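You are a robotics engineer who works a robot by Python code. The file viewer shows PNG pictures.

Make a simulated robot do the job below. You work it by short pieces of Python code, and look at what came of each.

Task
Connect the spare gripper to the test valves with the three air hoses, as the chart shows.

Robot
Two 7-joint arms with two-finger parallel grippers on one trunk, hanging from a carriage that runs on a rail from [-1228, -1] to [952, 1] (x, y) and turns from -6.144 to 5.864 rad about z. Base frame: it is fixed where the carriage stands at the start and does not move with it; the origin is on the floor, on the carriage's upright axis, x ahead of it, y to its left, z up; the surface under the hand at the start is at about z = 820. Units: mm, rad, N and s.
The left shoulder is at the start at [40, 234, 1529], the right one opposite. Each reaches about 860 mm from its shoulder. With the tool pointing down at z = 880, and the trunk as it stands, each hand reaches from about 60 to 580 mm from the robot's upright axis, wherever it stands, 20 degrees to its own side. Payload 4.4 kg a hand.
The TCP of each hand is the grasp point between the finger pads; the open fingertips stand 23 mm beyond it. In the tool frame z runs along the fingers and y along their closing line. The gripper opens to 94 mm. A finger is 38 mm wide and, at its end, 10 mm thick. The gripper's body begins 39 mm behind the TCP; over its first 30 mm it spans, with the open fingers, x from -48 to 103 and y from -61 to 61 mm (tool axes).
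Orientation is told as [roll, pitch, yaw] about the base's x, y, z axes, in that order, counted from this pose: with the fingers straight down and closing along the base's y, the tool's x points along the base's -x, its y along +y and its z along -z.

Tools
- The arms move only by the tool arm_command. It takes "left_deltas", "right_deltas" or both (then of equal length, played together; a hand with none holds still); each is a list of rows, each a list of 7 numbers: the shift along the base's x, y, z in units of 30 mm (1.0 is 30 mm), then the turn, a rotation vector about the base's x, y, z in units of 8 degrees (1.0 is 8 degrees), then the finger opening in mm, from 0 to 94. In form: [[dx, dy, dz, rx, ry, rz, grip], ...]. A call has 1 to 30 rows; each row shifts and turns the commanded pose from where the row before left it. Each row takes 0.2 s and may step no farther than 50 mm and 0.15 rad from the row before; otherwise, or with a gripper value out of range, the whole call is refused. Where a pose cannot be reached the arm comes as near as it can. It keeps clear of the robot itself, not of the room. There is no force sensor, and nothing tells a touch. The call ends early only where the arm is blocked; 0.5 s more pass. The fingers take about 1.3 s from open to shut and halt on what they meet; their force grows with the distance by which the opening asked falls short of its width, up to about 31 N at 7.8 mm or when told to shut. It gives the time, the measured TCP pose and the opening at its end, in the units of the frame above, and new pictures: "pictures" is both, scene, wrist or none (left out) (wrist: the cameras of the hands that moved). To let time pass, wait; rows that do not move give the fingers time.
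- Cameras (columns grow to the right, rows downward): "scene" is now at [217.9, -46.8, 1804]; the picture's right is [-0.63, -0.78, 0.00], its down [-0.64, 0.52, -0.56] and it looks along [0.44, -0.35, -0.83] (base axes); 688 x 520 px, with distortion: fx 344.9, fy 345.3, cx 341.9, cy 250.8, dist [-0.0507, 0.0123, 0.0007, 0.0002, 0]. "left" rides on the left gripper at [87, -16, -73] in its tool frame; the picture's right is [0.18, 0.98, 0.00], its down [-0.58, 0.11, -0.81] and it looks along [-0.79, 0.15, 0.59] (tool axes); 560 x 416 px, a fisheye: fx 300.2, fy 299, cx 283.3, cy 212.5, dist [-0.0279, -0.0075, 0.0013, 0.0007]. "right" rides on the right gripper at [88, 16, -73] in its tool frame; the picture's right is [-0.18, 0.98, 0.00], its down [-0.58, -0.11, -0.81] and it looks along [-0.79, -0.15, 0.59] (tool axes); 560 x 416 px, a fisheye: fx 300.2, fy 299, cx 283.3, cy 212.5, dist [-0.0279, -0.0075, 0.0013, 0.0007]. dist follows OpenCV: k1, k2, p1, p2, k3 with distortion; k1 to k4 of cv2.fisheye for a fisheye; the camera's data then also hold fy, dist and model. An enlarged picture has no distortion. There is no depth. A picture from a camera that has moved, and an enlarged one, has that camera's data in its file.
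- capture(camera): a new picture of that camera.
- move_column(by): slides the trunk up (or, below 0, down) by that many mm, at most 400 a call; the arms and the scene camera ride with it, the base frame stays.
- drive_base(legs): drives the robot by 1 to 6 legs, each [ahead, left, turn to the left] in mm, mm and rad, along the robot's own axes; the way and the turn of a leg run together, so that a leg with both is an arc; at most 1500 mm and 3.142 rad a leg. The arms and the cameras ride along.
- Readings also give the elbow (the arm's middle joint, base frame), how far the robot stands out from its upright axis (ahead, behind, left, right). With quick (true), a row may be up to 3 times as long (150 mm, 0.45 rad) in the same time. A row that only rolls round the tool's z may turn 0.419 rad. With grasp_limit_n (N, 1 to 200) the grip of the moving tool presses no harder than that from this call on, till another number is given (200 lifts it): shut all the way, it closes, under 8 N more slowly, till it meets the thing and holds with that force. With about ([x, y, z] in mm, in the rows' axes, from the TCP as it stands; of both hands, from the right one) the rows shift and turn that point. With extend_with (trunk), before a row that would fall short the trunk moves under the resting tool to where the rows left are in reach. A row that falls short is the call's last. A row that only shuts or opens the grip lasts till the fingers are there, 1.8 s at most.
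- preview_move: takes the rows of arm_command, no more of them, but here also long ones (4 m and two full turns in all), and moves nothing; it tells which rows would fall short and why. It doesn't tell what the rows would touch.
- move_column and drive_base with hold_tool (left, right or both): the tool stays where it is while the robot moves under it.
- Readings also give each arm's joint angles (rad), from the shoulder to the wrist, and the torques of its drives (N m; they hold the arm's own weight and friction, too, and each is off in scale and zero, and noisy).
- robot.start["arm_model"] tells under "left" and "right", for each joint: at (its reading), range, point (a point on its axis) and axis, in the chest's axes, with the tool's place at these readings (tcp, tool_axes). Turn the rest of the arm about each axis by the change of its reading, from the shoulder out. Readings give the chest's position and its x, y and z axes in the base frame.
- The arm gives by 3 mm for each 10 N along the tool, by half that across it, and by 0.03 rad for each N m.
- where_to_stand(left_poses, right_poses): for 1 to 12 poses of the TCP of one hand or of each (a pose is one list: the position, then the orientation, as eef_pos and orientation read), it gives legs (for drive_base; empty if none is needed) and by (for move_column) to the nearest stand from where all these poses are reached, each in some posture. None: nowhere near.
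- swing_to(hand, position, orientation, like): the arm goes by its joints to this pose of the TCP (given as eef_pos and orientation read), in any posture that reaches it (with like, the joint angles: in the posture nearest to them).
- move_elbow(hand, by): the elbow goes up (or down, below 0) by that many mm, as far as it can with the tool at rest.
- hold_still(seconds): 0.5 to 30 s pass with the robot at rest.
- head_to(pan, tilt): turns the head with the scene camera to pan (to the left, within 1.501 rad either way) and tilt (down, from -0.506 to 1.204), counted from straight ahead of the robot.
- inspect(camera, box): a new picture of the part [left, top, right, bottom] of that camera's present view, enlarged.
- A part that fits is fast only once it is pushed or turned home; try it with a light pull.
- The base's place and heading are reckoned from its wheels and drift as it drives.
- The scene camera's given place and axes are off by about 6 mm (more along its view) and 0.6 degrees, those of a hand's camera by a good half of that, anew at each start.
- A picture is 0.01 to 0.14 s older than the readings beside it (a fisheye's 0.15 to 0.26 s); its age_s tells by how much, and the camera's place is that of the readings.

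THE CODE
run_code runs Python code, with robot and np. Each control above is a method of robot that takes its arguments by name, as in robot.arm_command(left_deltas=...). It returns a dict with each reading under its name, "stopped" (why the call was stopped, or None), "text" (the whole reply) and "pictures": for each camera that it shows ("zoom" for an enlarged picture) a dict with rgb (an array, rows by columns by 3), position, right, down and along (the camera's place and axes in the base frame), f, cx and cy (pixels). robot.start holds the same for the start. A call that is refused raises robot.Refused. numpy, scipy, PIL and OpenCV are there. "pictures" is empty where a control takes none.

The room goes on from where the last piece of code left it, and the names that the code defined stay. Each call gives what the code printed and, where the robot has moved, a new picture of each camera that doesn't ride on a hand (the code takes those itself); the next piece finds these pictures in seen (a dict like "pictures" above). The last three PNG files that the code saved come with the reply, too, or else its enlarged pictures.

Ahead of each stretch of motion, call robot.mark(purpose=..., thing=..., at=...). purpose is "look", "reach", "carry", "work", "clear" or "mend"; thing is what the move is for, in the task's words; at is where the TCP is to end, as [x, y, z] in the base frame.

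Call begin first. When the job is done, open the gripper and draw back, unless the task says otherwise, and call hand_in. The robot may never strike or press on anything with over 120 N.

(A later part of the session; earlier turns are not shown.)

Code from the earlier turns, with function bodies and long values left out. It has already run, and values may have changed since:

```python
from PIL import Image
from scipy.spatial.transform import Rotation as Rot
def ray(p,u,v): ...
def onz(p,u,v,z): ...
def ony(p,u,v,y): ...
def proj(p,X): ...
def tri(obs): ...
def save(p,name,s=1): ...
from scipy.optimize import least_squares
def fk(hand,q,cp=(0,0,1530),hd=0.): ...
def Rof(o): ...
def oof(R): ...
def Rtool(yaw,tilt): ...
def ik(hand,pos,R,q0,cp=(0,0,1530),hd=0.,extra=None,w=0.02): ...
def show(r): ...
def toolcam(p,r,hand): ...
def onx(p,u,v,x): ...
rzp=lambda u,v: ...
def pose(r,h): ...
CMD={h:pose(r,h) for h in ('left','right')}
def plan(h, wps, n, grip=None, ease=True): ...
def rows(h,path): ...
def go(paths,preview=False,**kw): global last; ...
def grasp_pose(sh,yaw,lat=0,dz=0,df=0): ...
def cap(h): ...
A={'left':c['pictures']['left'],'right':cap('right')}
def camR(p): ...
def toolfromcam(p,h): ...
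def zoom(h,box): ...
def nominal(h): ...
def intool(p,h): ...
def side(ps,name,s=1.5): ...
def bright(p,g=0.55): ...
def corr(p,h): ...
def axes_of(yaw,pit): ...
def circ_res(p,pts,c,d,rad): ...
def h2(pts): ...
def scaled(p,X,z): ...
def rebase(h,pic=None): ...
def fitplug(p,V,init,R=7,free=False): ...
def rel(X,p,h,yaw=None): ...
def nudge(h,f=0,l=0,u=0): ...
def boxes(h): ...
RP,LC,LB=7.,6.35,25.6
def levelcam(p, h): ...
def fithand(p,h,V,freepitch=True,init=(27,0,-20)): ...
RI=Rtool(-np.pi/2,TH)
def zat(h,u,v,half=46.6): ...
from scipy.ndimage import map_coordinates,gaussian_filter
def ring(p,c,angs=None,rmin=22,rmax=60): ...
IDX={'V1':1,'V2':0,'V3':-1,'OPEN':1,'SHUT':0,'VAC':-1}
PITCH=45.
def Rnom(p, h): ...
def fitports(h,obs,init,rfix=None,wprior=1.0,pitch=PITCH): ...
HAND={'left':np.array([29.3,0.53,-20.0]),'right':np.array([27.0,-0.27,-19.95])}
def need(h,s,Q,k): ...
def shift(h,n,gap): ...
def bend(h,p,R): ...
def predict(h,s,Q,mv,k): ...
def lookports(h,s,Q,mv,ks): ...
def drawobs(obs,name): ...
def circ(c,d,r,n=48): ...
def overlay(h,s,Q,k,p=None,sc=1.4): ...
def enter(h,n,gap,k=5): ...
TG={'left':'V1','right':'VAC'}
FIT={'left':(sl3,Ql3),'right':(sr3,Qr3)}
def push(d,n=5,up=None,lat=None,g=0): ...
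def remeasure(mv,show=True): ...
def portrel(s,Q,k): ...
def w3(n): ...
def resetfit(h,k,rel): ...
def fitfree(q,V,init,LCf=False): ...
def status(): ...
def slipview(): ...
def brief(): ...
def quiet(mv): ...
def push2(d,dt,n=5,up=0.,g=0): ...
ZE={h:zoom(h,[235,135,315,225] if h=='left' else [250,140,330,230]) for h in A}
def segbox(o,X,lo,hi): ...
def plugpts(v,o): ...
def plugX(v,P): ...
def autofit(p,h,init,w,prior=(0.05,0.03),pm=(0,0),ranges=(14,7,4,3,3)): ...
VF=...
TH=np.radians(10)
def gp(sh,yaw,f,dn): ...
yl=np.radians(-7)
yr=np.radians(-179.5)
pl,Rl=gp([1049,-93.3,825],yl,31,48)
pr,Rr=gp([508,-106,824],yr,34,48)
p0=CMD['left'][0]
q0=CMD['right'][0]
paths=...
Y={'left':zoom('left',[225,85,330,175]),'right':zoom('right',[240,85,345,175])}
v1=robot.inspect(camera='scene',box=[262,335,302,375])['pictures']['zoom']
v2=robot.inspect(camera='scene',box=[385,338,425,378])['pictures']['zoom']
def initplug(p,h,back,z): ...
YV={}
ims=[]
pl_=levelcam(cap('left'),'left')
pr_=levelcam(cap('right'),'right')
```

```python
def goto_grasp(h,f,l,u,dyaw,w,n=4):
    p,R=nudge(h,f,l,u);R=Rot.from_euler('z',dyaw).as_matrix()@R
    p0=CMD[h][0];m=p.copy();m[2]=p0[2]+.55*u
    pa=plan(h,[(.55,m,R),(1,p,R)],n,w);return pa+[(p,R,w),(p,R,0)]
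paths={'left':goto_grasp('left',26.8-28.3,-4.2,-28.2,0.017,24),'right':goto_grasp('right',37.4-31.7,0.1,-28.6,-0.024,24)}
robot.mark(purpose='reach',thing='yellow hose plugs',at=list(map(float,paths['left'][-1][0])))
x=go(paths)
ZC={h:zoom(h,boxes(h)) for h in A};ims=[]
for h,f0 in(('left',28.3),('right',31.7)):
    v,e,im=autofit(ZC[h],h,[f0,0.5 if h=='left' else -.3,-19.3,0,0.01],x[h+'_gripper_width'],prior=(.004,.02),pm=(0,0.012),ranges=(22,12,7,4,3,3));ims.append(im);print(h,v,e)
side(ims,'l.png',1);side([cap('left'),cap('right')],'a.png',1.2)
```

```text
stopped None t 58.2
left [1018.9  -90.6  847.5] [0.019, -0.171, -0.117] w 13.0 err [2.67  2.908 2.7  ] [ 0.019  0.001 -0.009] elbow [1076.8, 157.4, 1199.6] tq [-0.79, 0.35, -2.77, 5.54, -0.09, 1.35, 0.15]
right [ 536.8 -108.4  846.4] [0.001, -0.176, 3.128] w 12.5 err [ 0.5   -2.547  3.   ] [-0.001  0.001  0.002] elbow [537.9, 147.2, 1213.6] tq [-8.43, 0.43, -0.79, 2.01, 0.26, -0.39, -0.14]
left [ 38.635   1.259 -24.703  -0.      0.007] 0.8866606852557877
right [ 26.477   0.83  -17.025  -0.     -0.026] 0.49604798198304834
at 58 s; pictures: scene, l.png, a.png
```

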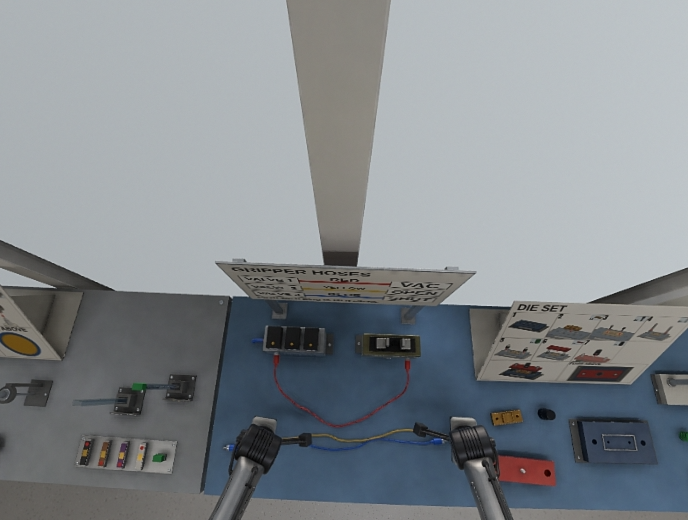

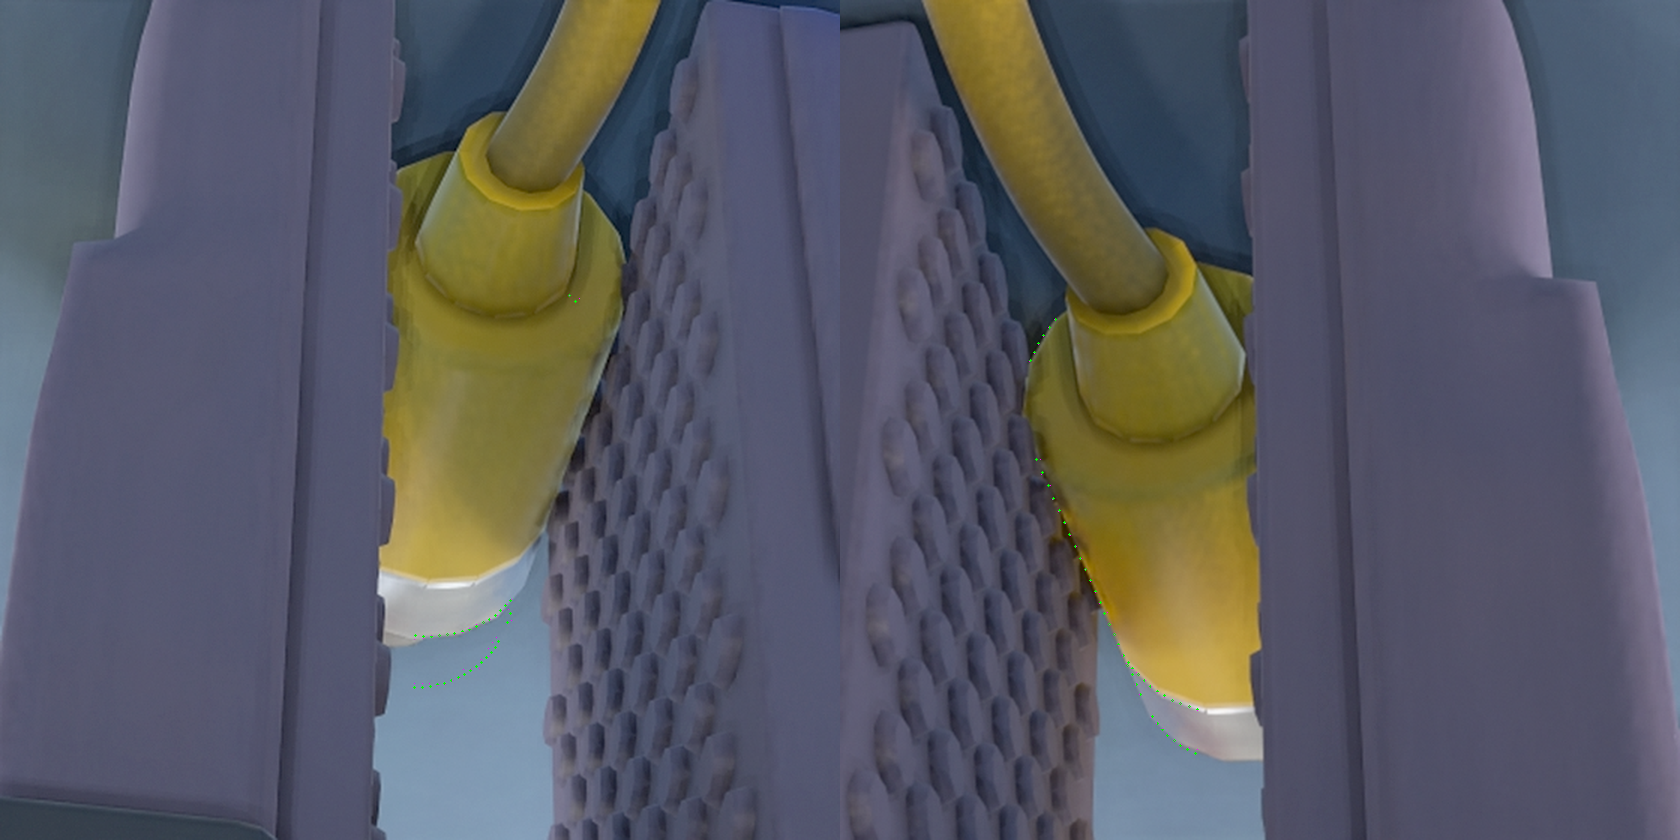

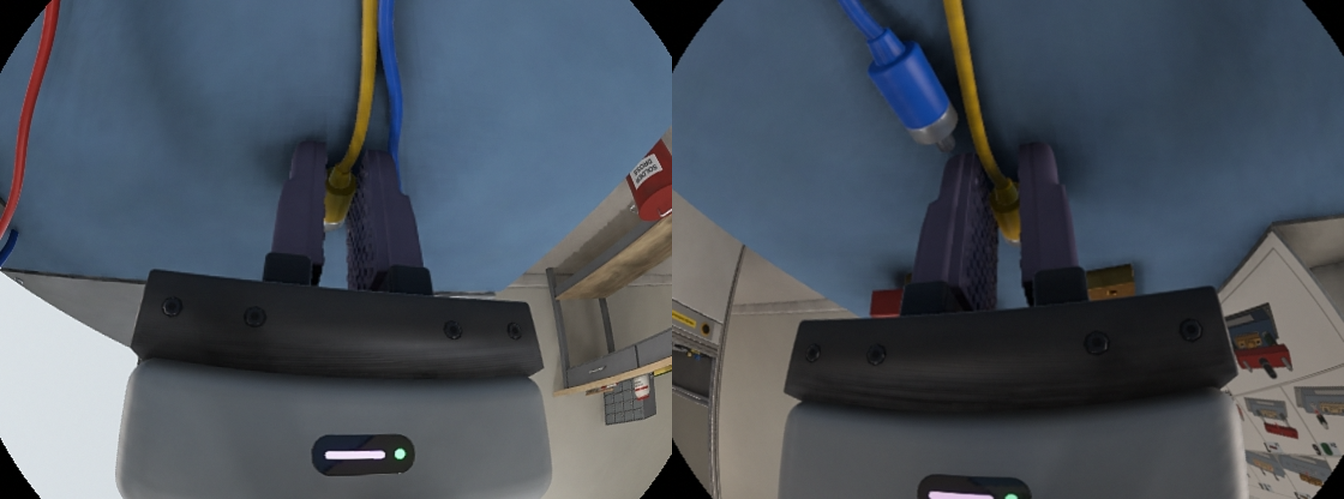

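```python
ZC={h:zoom(h,boxes(h)) for h in A}
for h in ZC: bright(ZC[h],.8).resize((1120,1120),Image.LANCZOS).save(h[0]+'.png')
zz=zoom('left',[270,90,370,170]);bright(zz,.7).save('a.png')
```

```text
at 58 s; pictures: l.png, r.png, a.png
```

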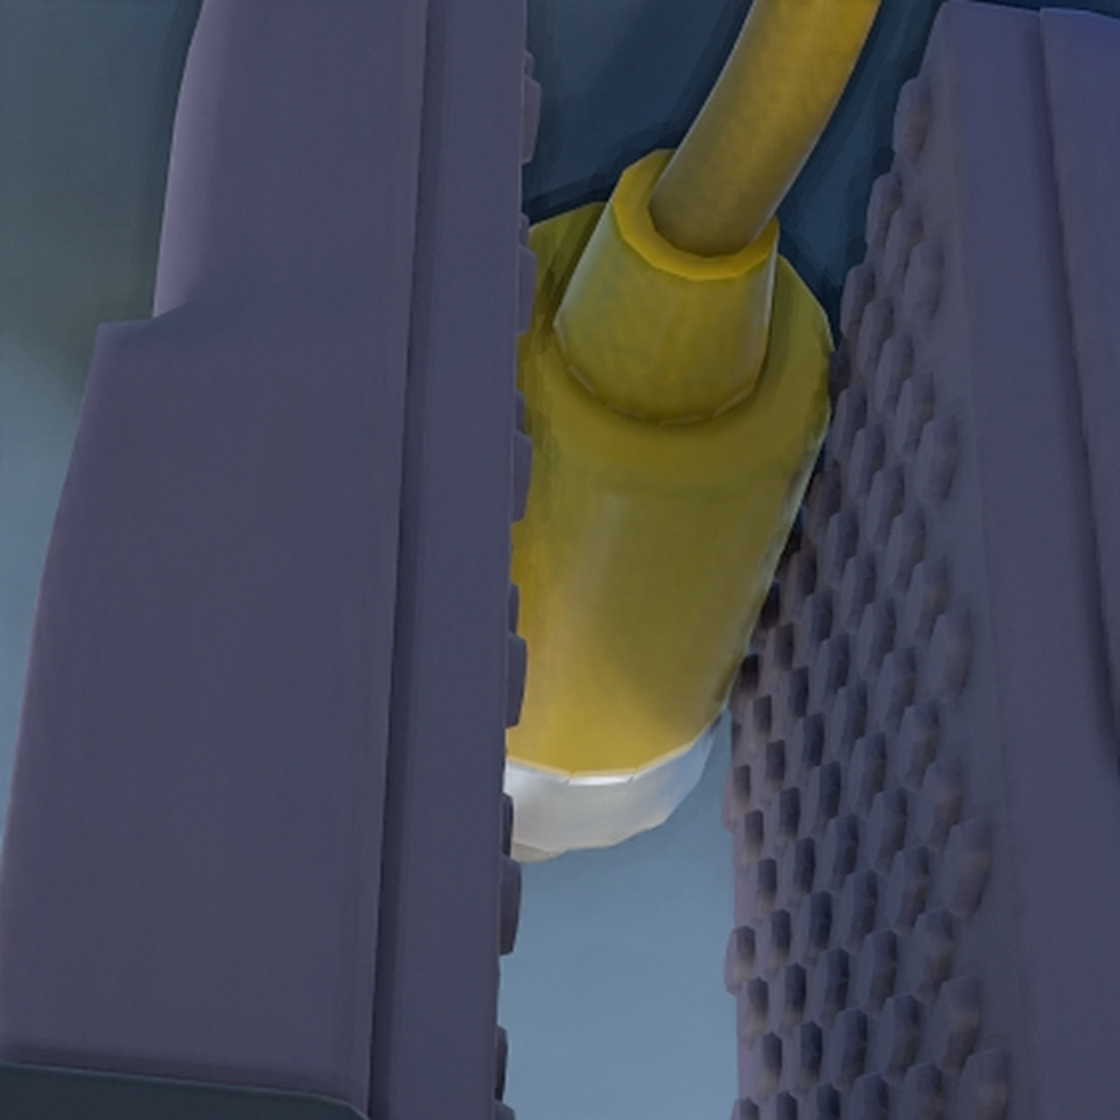

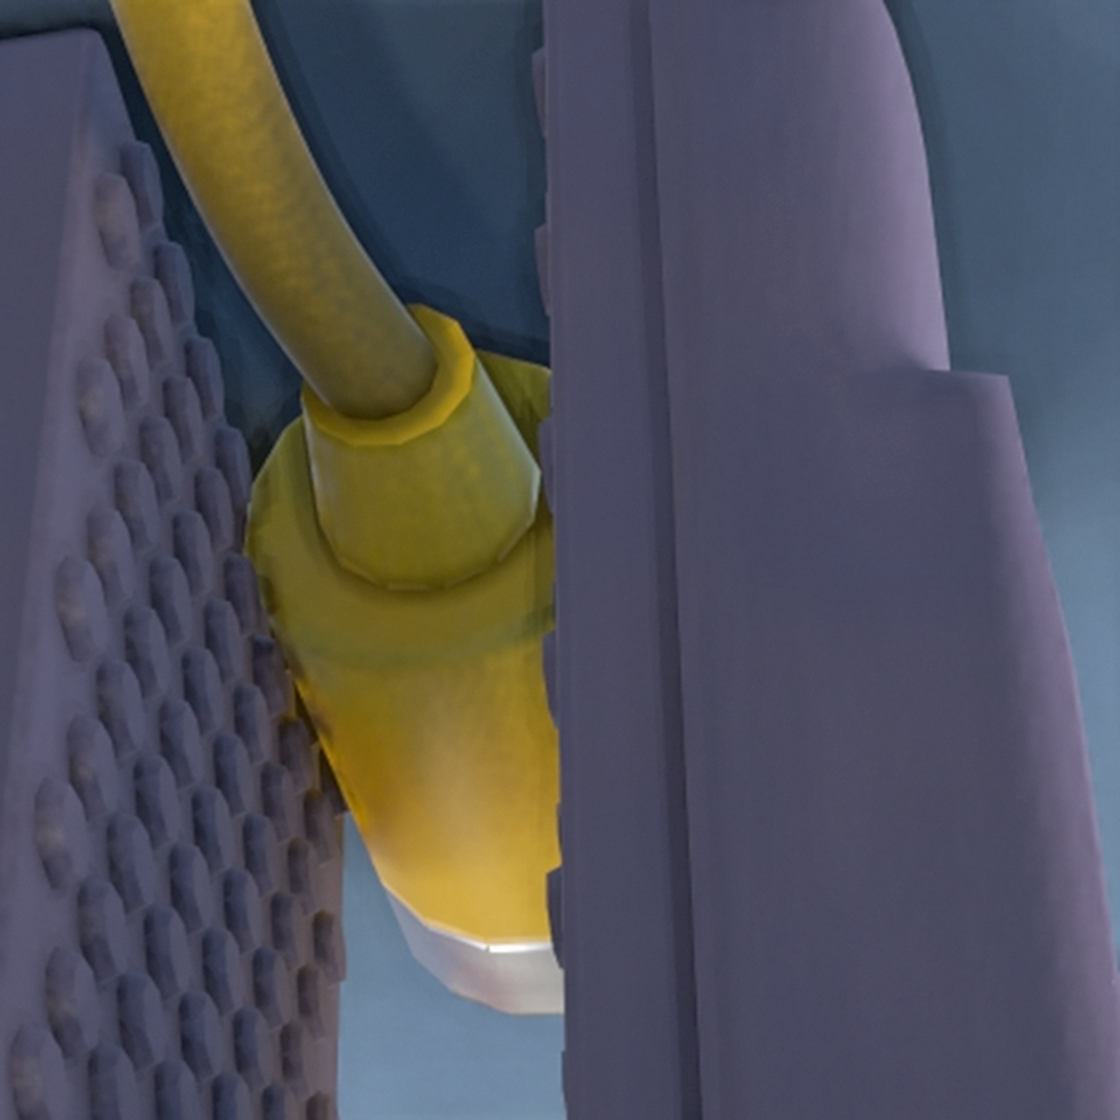

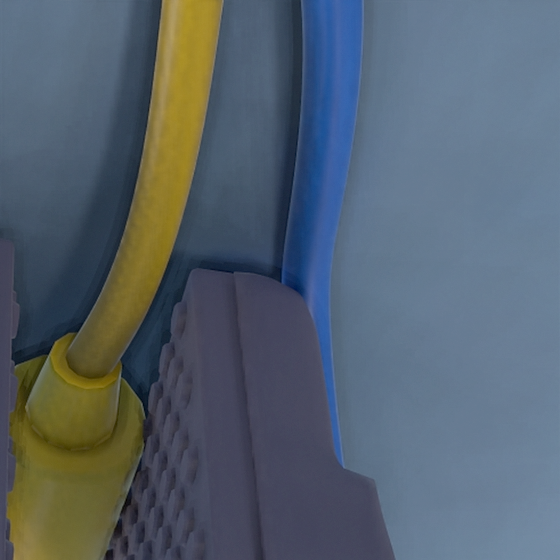

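```python
VC2={'left':dict(back=h2([(533,224),(595,202),(786,258),(822,306),(834,367)]),col=h2([(570,771),(635,767),(692,743)]),sh=h2([(613,845),(665,822),(700,782)])),
 'right':dict(back=h2([(246,552),(253,486),(292,424)]),col=h2([(385,886),(428,922),(489,939)]),sh=h2([(412,955),(451,991),(508,1012)]))}
LAT={'left':0.53,'right':-0.27}
def fitheld(p,h,V,pm=0.012,ps=0.015):
    q=levelcam(p,h)
    def f(v):
        d,l,u=axes_of(v[3],v[4]);s=v[:3];o=[]
        for k,L in(('sh',0),('col',LC),('back',LB)): o+=circ_res(q,V.get(k,[]),s-d*L,d,RP)
        return list(np.array(o)/.06)+[v[3]/.004,(v[4]-pm)/ps,(v[1]-LAT[h])/.1]
    return least_squares(f,[29,0,-20,0,0])
for h in A:
    s=fitheld(ZC[h],h,VC2[h]);print(h,s.x,np.abs(s.fun).max())
    s=fithand(ZC[h],h,VC2[h],True);print(h,s.x,np.abs(s.fun).max())
```

```text
left [ 28.411   0.673 -22.346   0.006   0.026] 2.1218095795772833
left [ 28.902   0.871 -22.679   0.011   0.03 ] 0.08649737174892216
right [ 31.63   -0.303 -20.082  -0.001   0.01 ] 0.6488654329172032
right [ 31.869  -0.388 -20.241  -0.002   0.01 ] 0.03926712126663587
at 58 s; pictures: none, as the robot has not moved
```

```python
R=CMD['left'][1]
pa=[(nudge('left',0,-3,4.5)[0],R,0),(nudge('left',0,-10,4)[0],R,0),(nudge('left',0,-11,2)[0],R,19),(nudge('left',0,-11,2)[0],R,19),(nudge('left',0,-11,-.6)[0],R,19),(nudge('left',0,-11,-.6)[0],R,19),(nudge('left',0,-11,-.6)[0],R,0)]
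pr=CMD['right'][0]+[0,0,2.5]
robot.mark(purpose='mend',thing='yellow hose plug',at=list(map(float,pa[-1][0])))
x=go({'left':pa,'right':[(pr,CMD['right'][1],0)]*len(pa)})
ZC={h:zoom(h,boxes(h)) for h in A}
bright(ZC['left'],.8).resize((1120,1120),Image.LANCZOS).save('l.png');side([cap('left'),cap('right')],'a.png',1.2)
```

```text
stopped None t 60.0
left [1018.5 -103.1  848.7] [0.015, -0.172, -0.117] w 12.6 err [3.424 1.347 4.5  ] [ 0.015  0.001 -0.009] elbow [1074.0, 148.5, 1198.9] tq [-0.43, -0.61, -3.05, 4.27, 0.13, 1.08, 0.1]
right [ 536.8 -105.7  846.3] [0.001, -0.178, 3.128] w 12.5 err [0.5   0.153 0.4  ] [-0.001  0.003  0.002] elbow [537.3, 145.0, 1211.2] tq [-6.78, 1.05, -0.68, 4.14, 0.07, -0.13, -0.09]
at 61 s; pictures: scene, l.png, a.png
```

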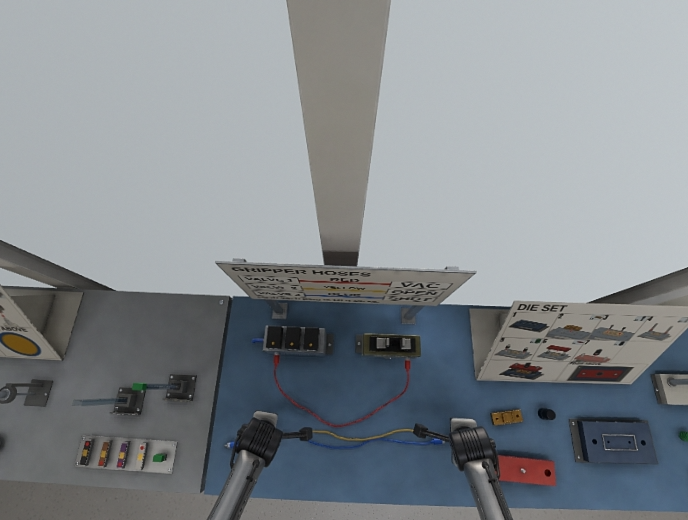

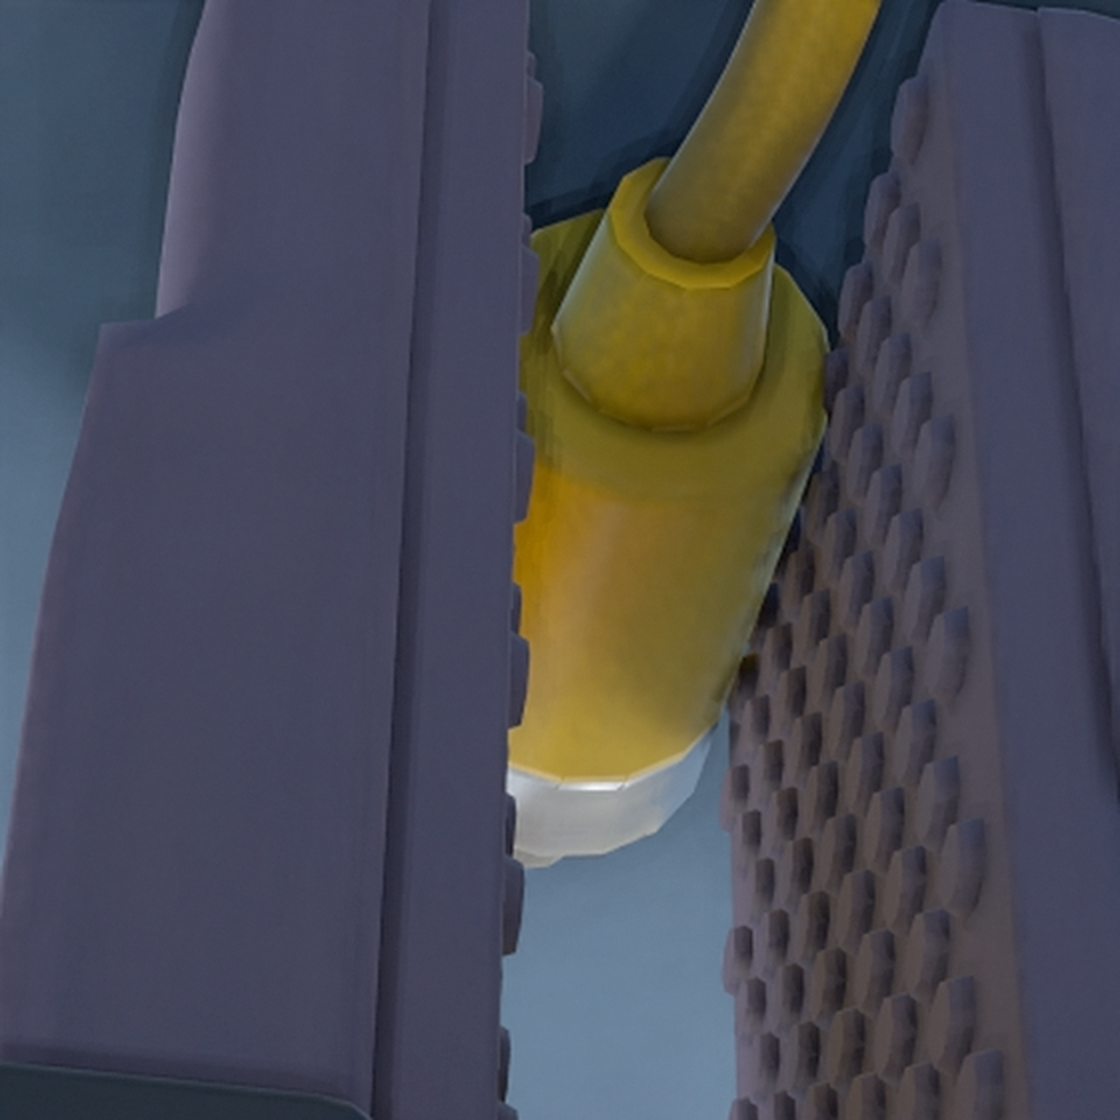

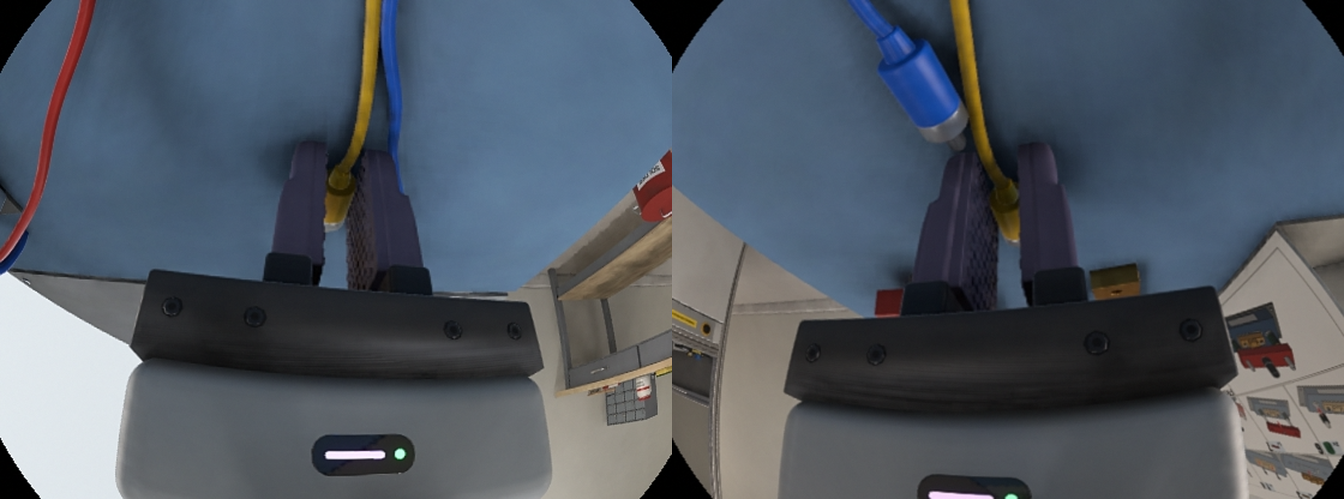

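```python
R=CMD['left'][1]
pa=[(nudge('left',0,0,9)[0],R,0),(nudge('left',0,-1,15)[0],R,0),(nudge('left',0,-8,16)[0],R,0),(nudge('left',0,-15,12)[0],R,0),(nudge('left',0,-16,9)[0],R,0)]
robot.mark(purpose='mend',thing='yellow hose plug',at=list(map(float,pa[-1][0])))
x=go({'left':pa});save(cap('left'),'l.png',1.5)
```

```text
stopped None t 62.5
left [1014.6 -121.5  853.2] [0.003, -0.174, -0.111] w 12.5 err [ 1.204 -1.141  0.   ] [ 0.003  0.    -0.005] elbow [1067.9, 142.6, 1197.3] tq [-2.89, 0.13, -3.08, 6.54, -0.15, -0.06, 0.01]
at 63 s; pictures: scene, l.png
```

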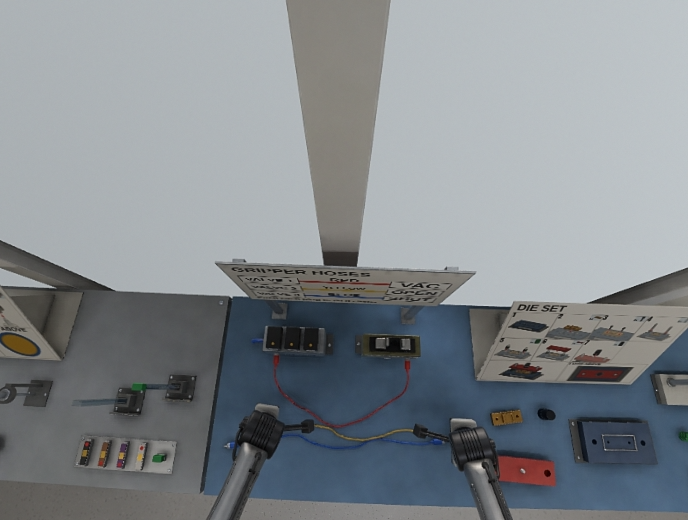

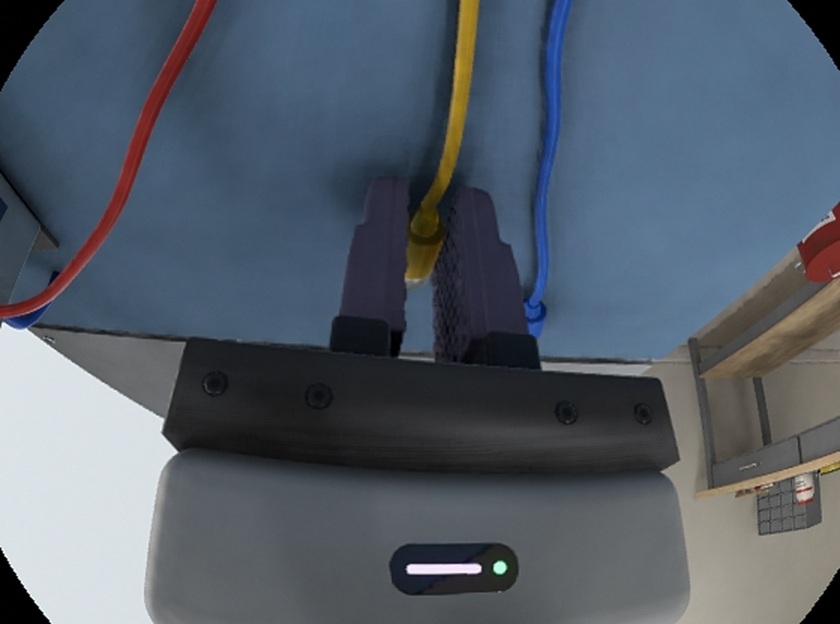

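```python
pa=[(nudge('left',0,0,-5)[0],R,0),(nudge('left',0,0,-5)[0],R,19),(nudge('left',0,0,-8.3)[0],R,19),(nudge('left',0,0,-8.3)[0],R,19),(nudge('left',0,0,-8.3)[0],R,0)]
robot.mark(purpose='mend',thing='yellow hose plug',at=list(map(float,pa[-1][0])))
x=go({'left':pa})
ZC={h:zoom(h,boxes(h)) for h in A}
bright(ZC['left'],.8).resize((1120,1120),Image.LANCZOS).save('l.png')
```

```text
stopped None t 64.3
left [1014.6 -121.3  845.8] [0.001, -0.174, -0.111] w 12.9 err [ 1.204 -0.941  0.9  ] [ 0.001  0.    -0.006] elbow [1067.2, 138.2, 1192.2] tq [-3.42, 0.28, -2.9, 5.59, -0.04, -0.11, -0.03]
at 64 s; pictures: scene, l.png
```

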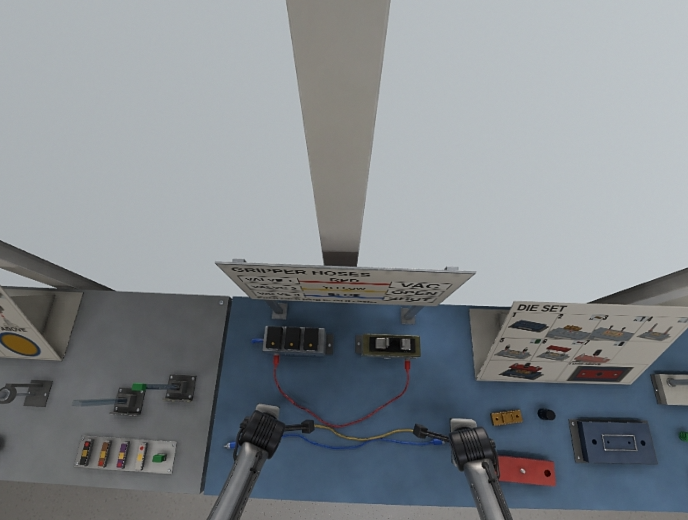

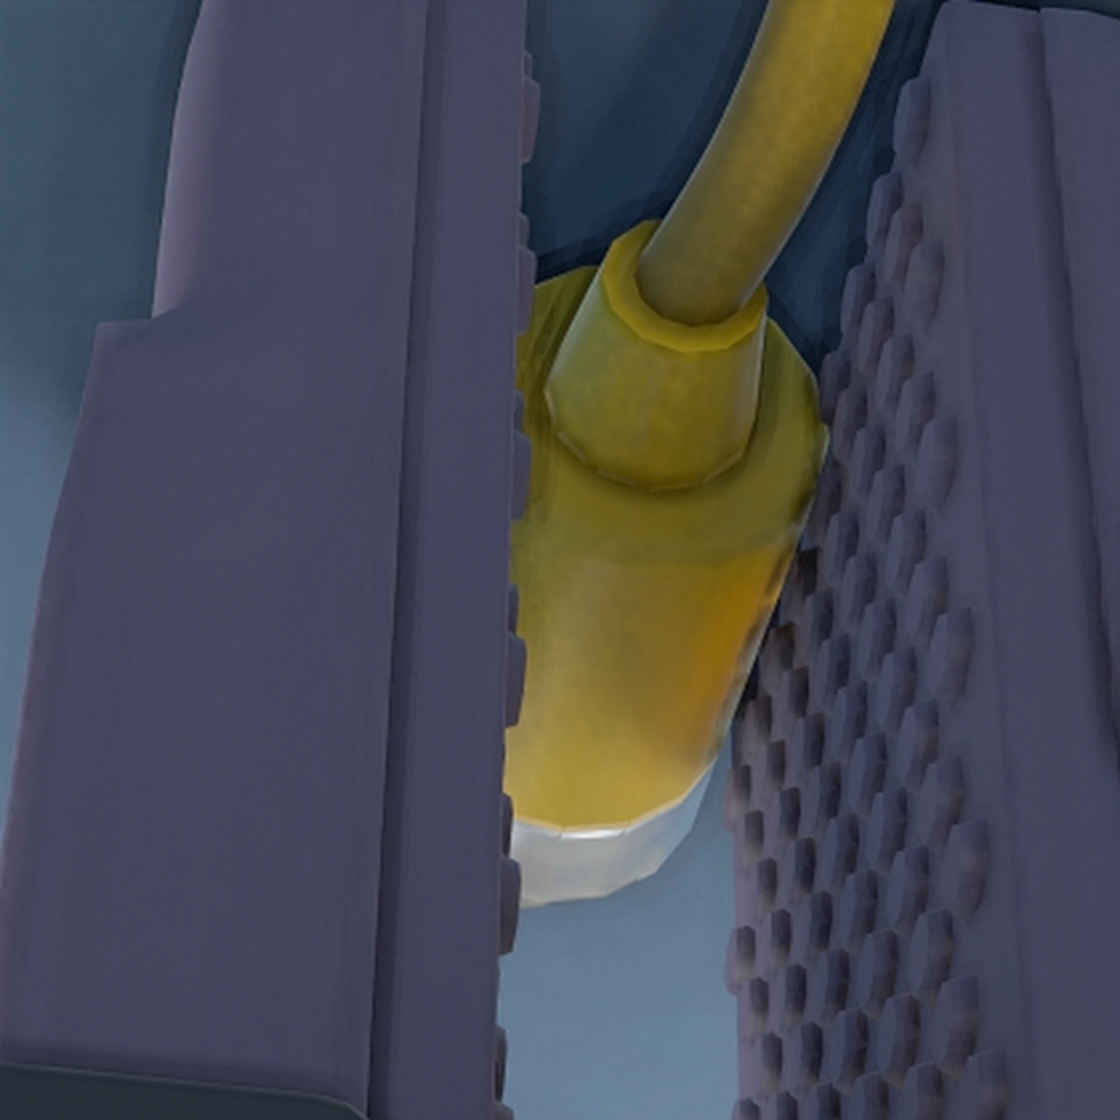

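```python
VC2['left']=dict(back=h2([(531,288),(591,266),(781,324),(816,373),(830,434)]),col=h2([(561,827),(626,822),(682,799)]),sh=h2([(603,898),(655,874),(689,835)]))
for h in A:
    s=fitheld(ZC[h],h,VC2[h]);print(h,s.x,np.abs(s.fun).max());HAND[h]=s.x[:3].copy()
ZH=dict(ZC)
p0=CMD['left'][0];q0=CMD['right'][0]
pl=np.array([952.3-8.5,-288.3+HAND['left'][0]+10+17,902.]);pr=np.array([758.4+8.5,-289.5+HAND['right'][0]+10+17,900.5]);print(pl,pr)
paths={'left':plan('left',[(.22,p0+[-4,-2,34],Rtool(-.25,TH)),(.62,np.array([965,-172,917]),Rtool(-1.05,TH)),(.84,np.array([946,-212,911]),Rtool(-1.45,TH)),(1,pl,RI)],20,0),
 'right':plan('right',[(.22,q0+[14,-2,32],Rtool(-np.pi+.13,TH)),(.62,np.array([705,-160,915]),Rtool(-2.15,TH)),(.84,np.array([758,-207,910]),Rtool(-1.72,TH)),(1,pr,RI)],20,0)}
go(paths,preview=True)
robot.mark(purpose='carry',thing='yellow hose to valve 2 and OPEN',at=list(map(float,pl)))
x=go(paths)
D={h:cap(h) for h in A};side([bright(D['left'],.7),bright(D['right'],.7)],'a.png',1.4)
def slip2():
    ims=[]
    for h in A:
        z=zoom(h,boxes(h));a=np.array(bright(ZH[h],.6).convert('L'));b=np.array(bright(z,.6).convert('L'));ims.append(Image.fromarray(np.dstack([a,b,b])))
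    side(ims,'b.png',1.2)
slip2()
```

```text
left [ 29.884   0.649 -20.654  -0.      0.013] 1.3534776793567578
right [ 31.63   -0.303 -20.082  -0.001   0.01 ] 0.6488654329172032
[ 943.8   -231.416  902.   ] [ 766.9  -230.87  900.5 ]
left_deltas max step 14.320331845535632 0.12475000000000004
right_deltas max step 32.49702389309371 0.1343546044191586
every row is in reach
stopped None t 68.8
left [ 946.9 -230.4  903.1] [0.005, -0.174, -1.578] w 12.9 err [3.1   1.016 1.1  ] [ 0.001 -0.005 -0.006] elbow [1163.6, 15.4, 1169.5] tq [3.7, 2.16, -1.23, 7.95, -0.13, 0.11, -0.05]
right [ 765.  -230.5  900.3] [-0.002, -0.177, -1.566] w 12.4 err [-1.9   0.37 -0.2 ] [-0.002  0.002  0.004] elbow [535.7, 5.4, 1160.8] tq [1.52, -1.55, -0.77, 7.33, -0.18, 0.29, -0.02]
at 69 s; pictures: scene, a.png, b.png
```

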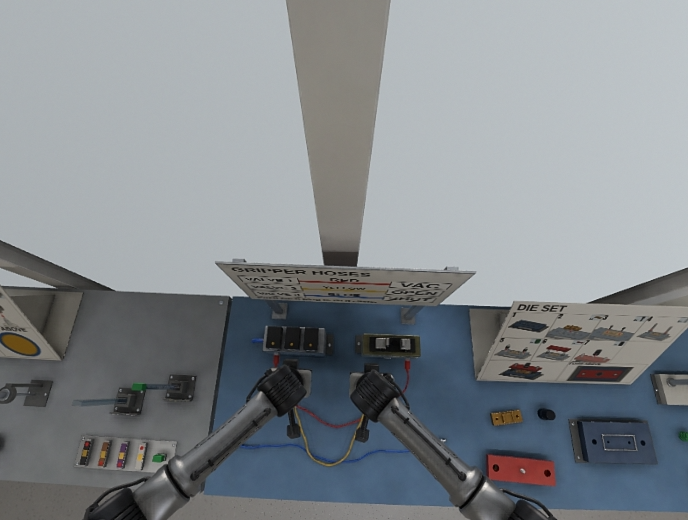

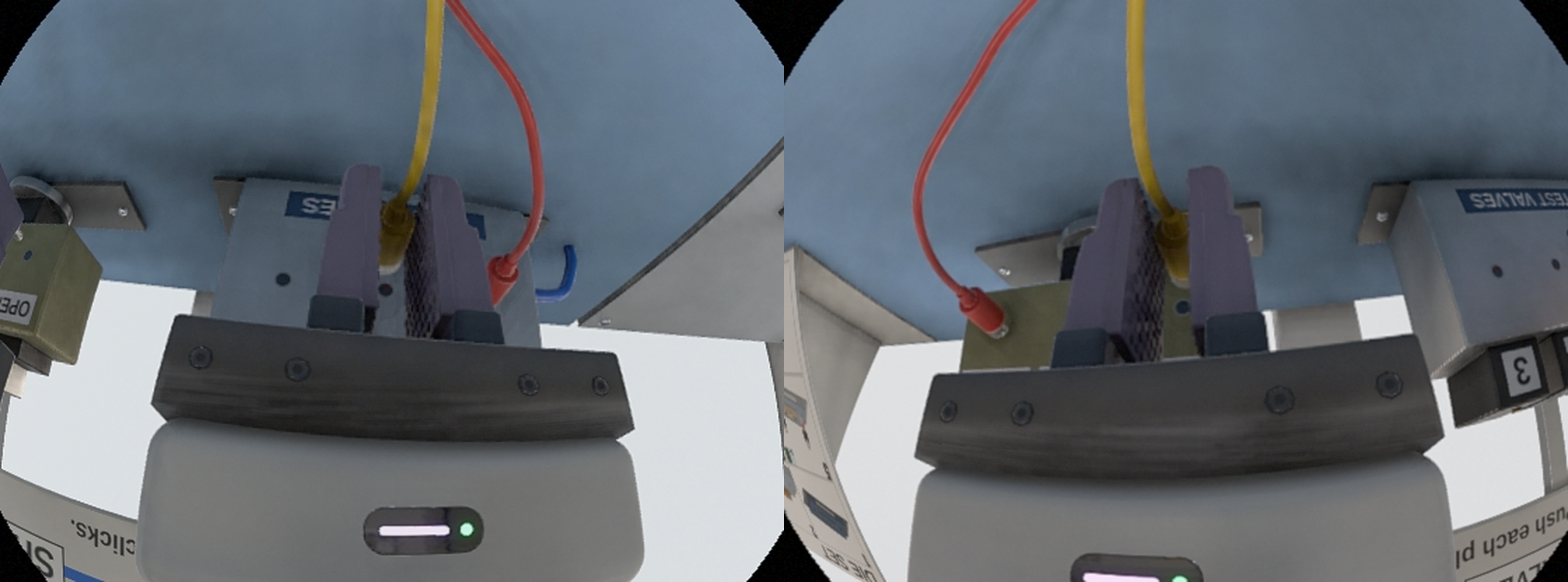

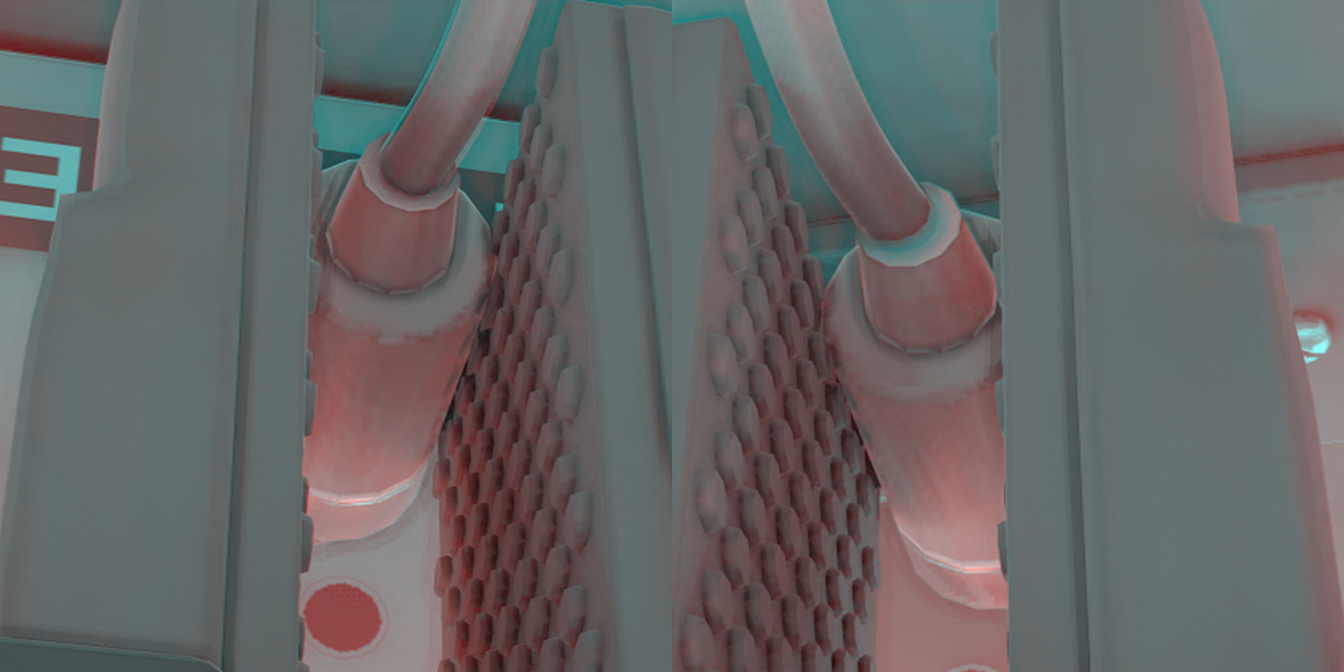

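```python
def findring(h,u,v,angs=None,rmin=24,rmax=70,c=None):
    p=zat(h,u,v,30)
    if c is None:
        g=gaussian_filter(p['rgb'].astype(float).mean(2),14);yy,xx=np.mgrid[:g.shape[0],:g.shape[1]];m=(xx-280)**2+(yy-280)**2<45**2
        i=np.argmin(np.where(m,g-gaussian_filter(g,35),1e9));c=(xx.flat[i],yy.flat[i])
    for it in range(2):
        pts=np.array(ring(p,c,angs,rmin,rmax))
        if angs is None: c=np.median([pts[:30]+pts[30:]],axis=1)[0]/2
    return p,pts
ol=[('V3',*findring('left',283/1.4,279/1.4)),('V2',*findring('left',386/1.4,290/1.4,rmax=52))]
orr=[('OPEN',*findring('right',(1182-784)/1.4,308/1.4,rmax=52))]
o3=[('V3',*findring('right',(1497-784)/1.4,271/1.4,rmin=18))]
drawobs(ol+orr+o3,'l.png')
TG={'left':'V2','right':'OPEN'}
FIT['left']=fitports('left',ol,[57,7,-20]);FIT['right']=fitports('right',orr,[58,-52,-20],rfix=3.279)
for h in A: print(h,FIT[h][0].x,need(h,*FIT[h],TG[h]))
s1_,Q1=fitports('left',ol[1:],[57,7,-20],rfix=3.279);print('single',need('left',s1_,Q1,'V2'))
s3,Q3=fitports('right',o3,[58,190,-20],rfix=3.279);print('V3 from right',portrel(s3,Q3,'V3')-portrel(*FIT['right'],'OPEN'))
bright(zat('right',(990-784)/1.4,318/1.4,30),.6).resize((1000,1000),Image.LANCZOS).save('r.png')
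```

```text
left [ 57.468   6.126 -22.161  -0.004  -0.005  -0.001   3.279] [27.604  5.323 -1.676]
right [ 60.538 -53.004 -19.838  -0.     -0.002  -0.003   3.   ] [29.314 -7.477  0.265]
single [27.898  5.354 -1.78 ]
V3 from right [-158.273   28.179   73.952]
at 69 s; pictures: l.png, r.png
```

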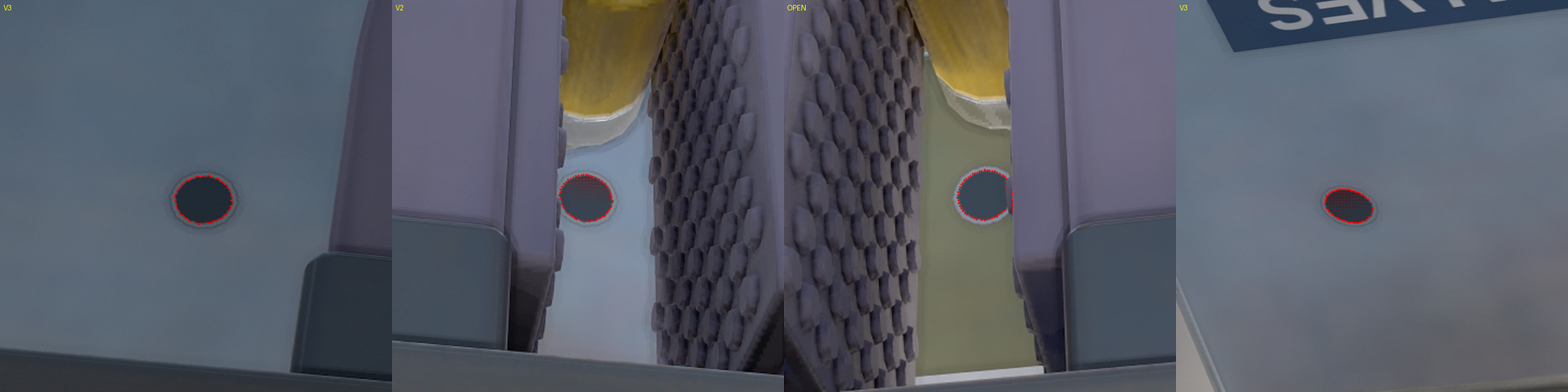

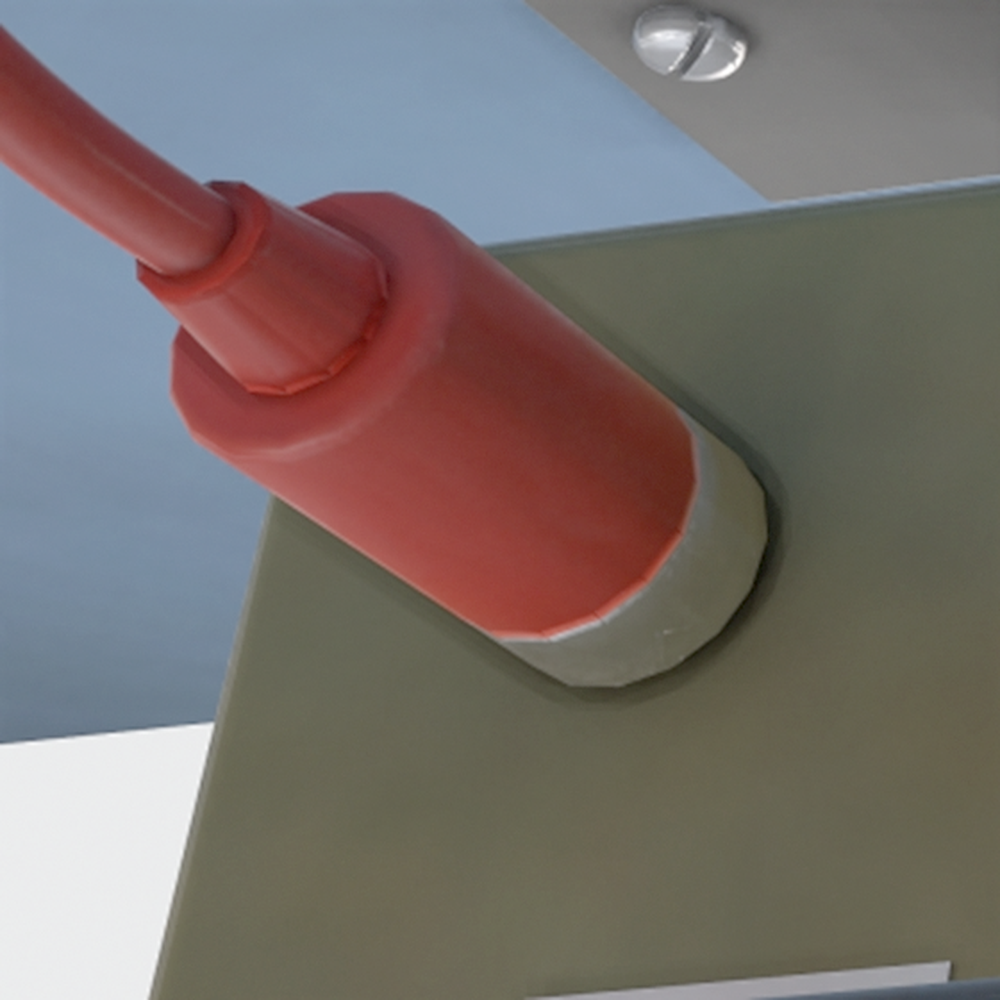

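```python
def keep(pts,a0,a1):
    pts=np.array(pts);a=np.arange(0,360,6);return pts[(a>=a0)&(a<=a1)]
orr2=[('OPEN',orr[0][1],keep(orr[0][2],42,318))]
FIT['right']=fitports('right',orr2,[58,-52,-20],rfix=3.279);print(FIT['right'][0].x,need('right',*FIT['right'],'OPEN'),FIT['right'][0].cost)
def ringinit(h,ob,fwd):
    k,p,pts=ob;X=onx(levelcam(p,h),*np.mean(pts,0),fwd);return X-[0,PITCH*IDX[k],0]
s3,Q3=fitports('right',o3,ringinit('right',o3[0],60),rfix=3.279);print('V3 from right',s3.x,portrel(s3,Q3,'V3')-portrel(*FIT['right'],'OPEN'))
pz=zat('right',(990-784)/1.4,318/1.4,30)
S_,Q=FIT['right'];pt=S_.x[:3]-Q[:,1]*45
v,e,im=autofit(pz,'right',[*pt,0,0.03],400,prior=(.03,.03),pm=(0,.04),ranges=(20,12,7,4,3,3));print(v,e,Q.T@(pt-v[:3]));im.save('a.png')
```

```text
[ 61.41  -53.151 -20.208  -0.     -0.001  -0.      3.   ] [30.042 -7.699 -0.083] 2.7553665605077478
V3 from right [ 61.277 187.775 -20.059  -0.     -0.003   0.003   3.   ] [ -0.66  150.693   0.078]
[ 59.101 -97.768 -19.882  -0.04    0.035] 0.5210491071395678 [ 2.087 -0.372 -0.314]
at 69 s; pictures: a.png
```

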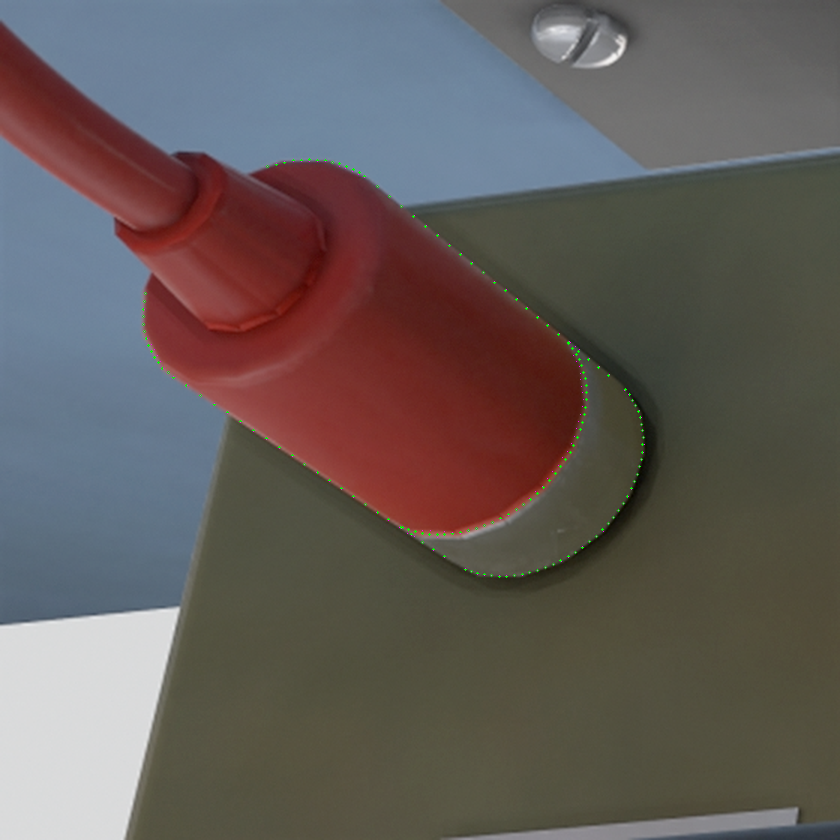

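```python
REF3=portrel(s3,Q3,'V3')-portrel(*FIT['right'],'OPEN')
nl=need('left',*FIT['left'],'V2');nr=need('right',*FIT['right'],'OPEN')
pl,Rl=shift('left',nl+[0,0,-.1],13);pr,Rr=shift('right',nr+[0,-.4,0],13)
robot.mark(purpose='carry',thing='yellow hose to valve 2 and OPEN',at=list(map(float,pl)))
x=go({'left':plan('left',bend('left',pl,Rl),4,0),'right':plan('right',bend('right',pr,Rr),4,0)})
def track(h,mv,k,off=np.zeros(3),rmin=18):
    # follow one ring k; off = its place from the target port, if it is on the other block
    s,Q=FIT[h];mv=np.array(mv,float)
    tgt=s.x[:3]+Q[:,1]*PITCH*IDX[TG[h]]-Q@mv;c=tgt+Q@off
    u,v=proj(levelcam(cap(h),h),c)[0];p,pts=findring(h,u,v,rmin=rmin)
    s2,Q2=fitports(h,[(k,p,pts)],c-[0,PITCH*IDX[k],0],rfix=3.279)
    c2=s2.x[:3]+Q2[:,1]*PITCH*IDX[k];s2.x[:3]=c2-Q2@off-Q2[:,1]*PITCH*IDX[TG[h]];FIT[h]=(s2,Q2)
    return (k,p,pts)
a=track('left',nl-[13,0,0],'V3',np.array([0,-45.,0]));b=track('right',nr-[13,0,0],'V3',REF3)
drawobs([a,b],'l.png')
for h in A: print(h,need(h,*FIT[h],TG[h]))
side([overlay(h,*FIT[h],TG[h]) for h in A],'a.png',1)
D={h:cap(h) for h in A};side([bright(D['left'],.7),bright(D['right'],.7)],'b.png',1.4)
```

```text
stopped None t 70.0
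left [ 952.8 -245.8  900.5] [0.005, -0.174, -1.578] w 12.9 err [3.677 0.22  0.276] [ 0.001 -0.005 -0.006] elbow [1163.5, 3.6, 1167.3] tq [4.18, 1.57, -0.93, 7.65, -0.12, -0.01, 0.0]
right [ 757.1 -247.6  901.2] [-0.002, -0.179, -1.567] w 12.4 err [-1.701  0.312  0.783] [-0.004  0.002  0.003] elbow [532.7, -4.9, 1160.5] tq [2.89, -2.29, -0.42, 7.34, 0.05, 0.08, -0.15]
left [14.203 -0.19   1.428]
right [13.87  -0.138 -0.247]
at 70 s; pictures: scene, l.png, a.png, b.png
```

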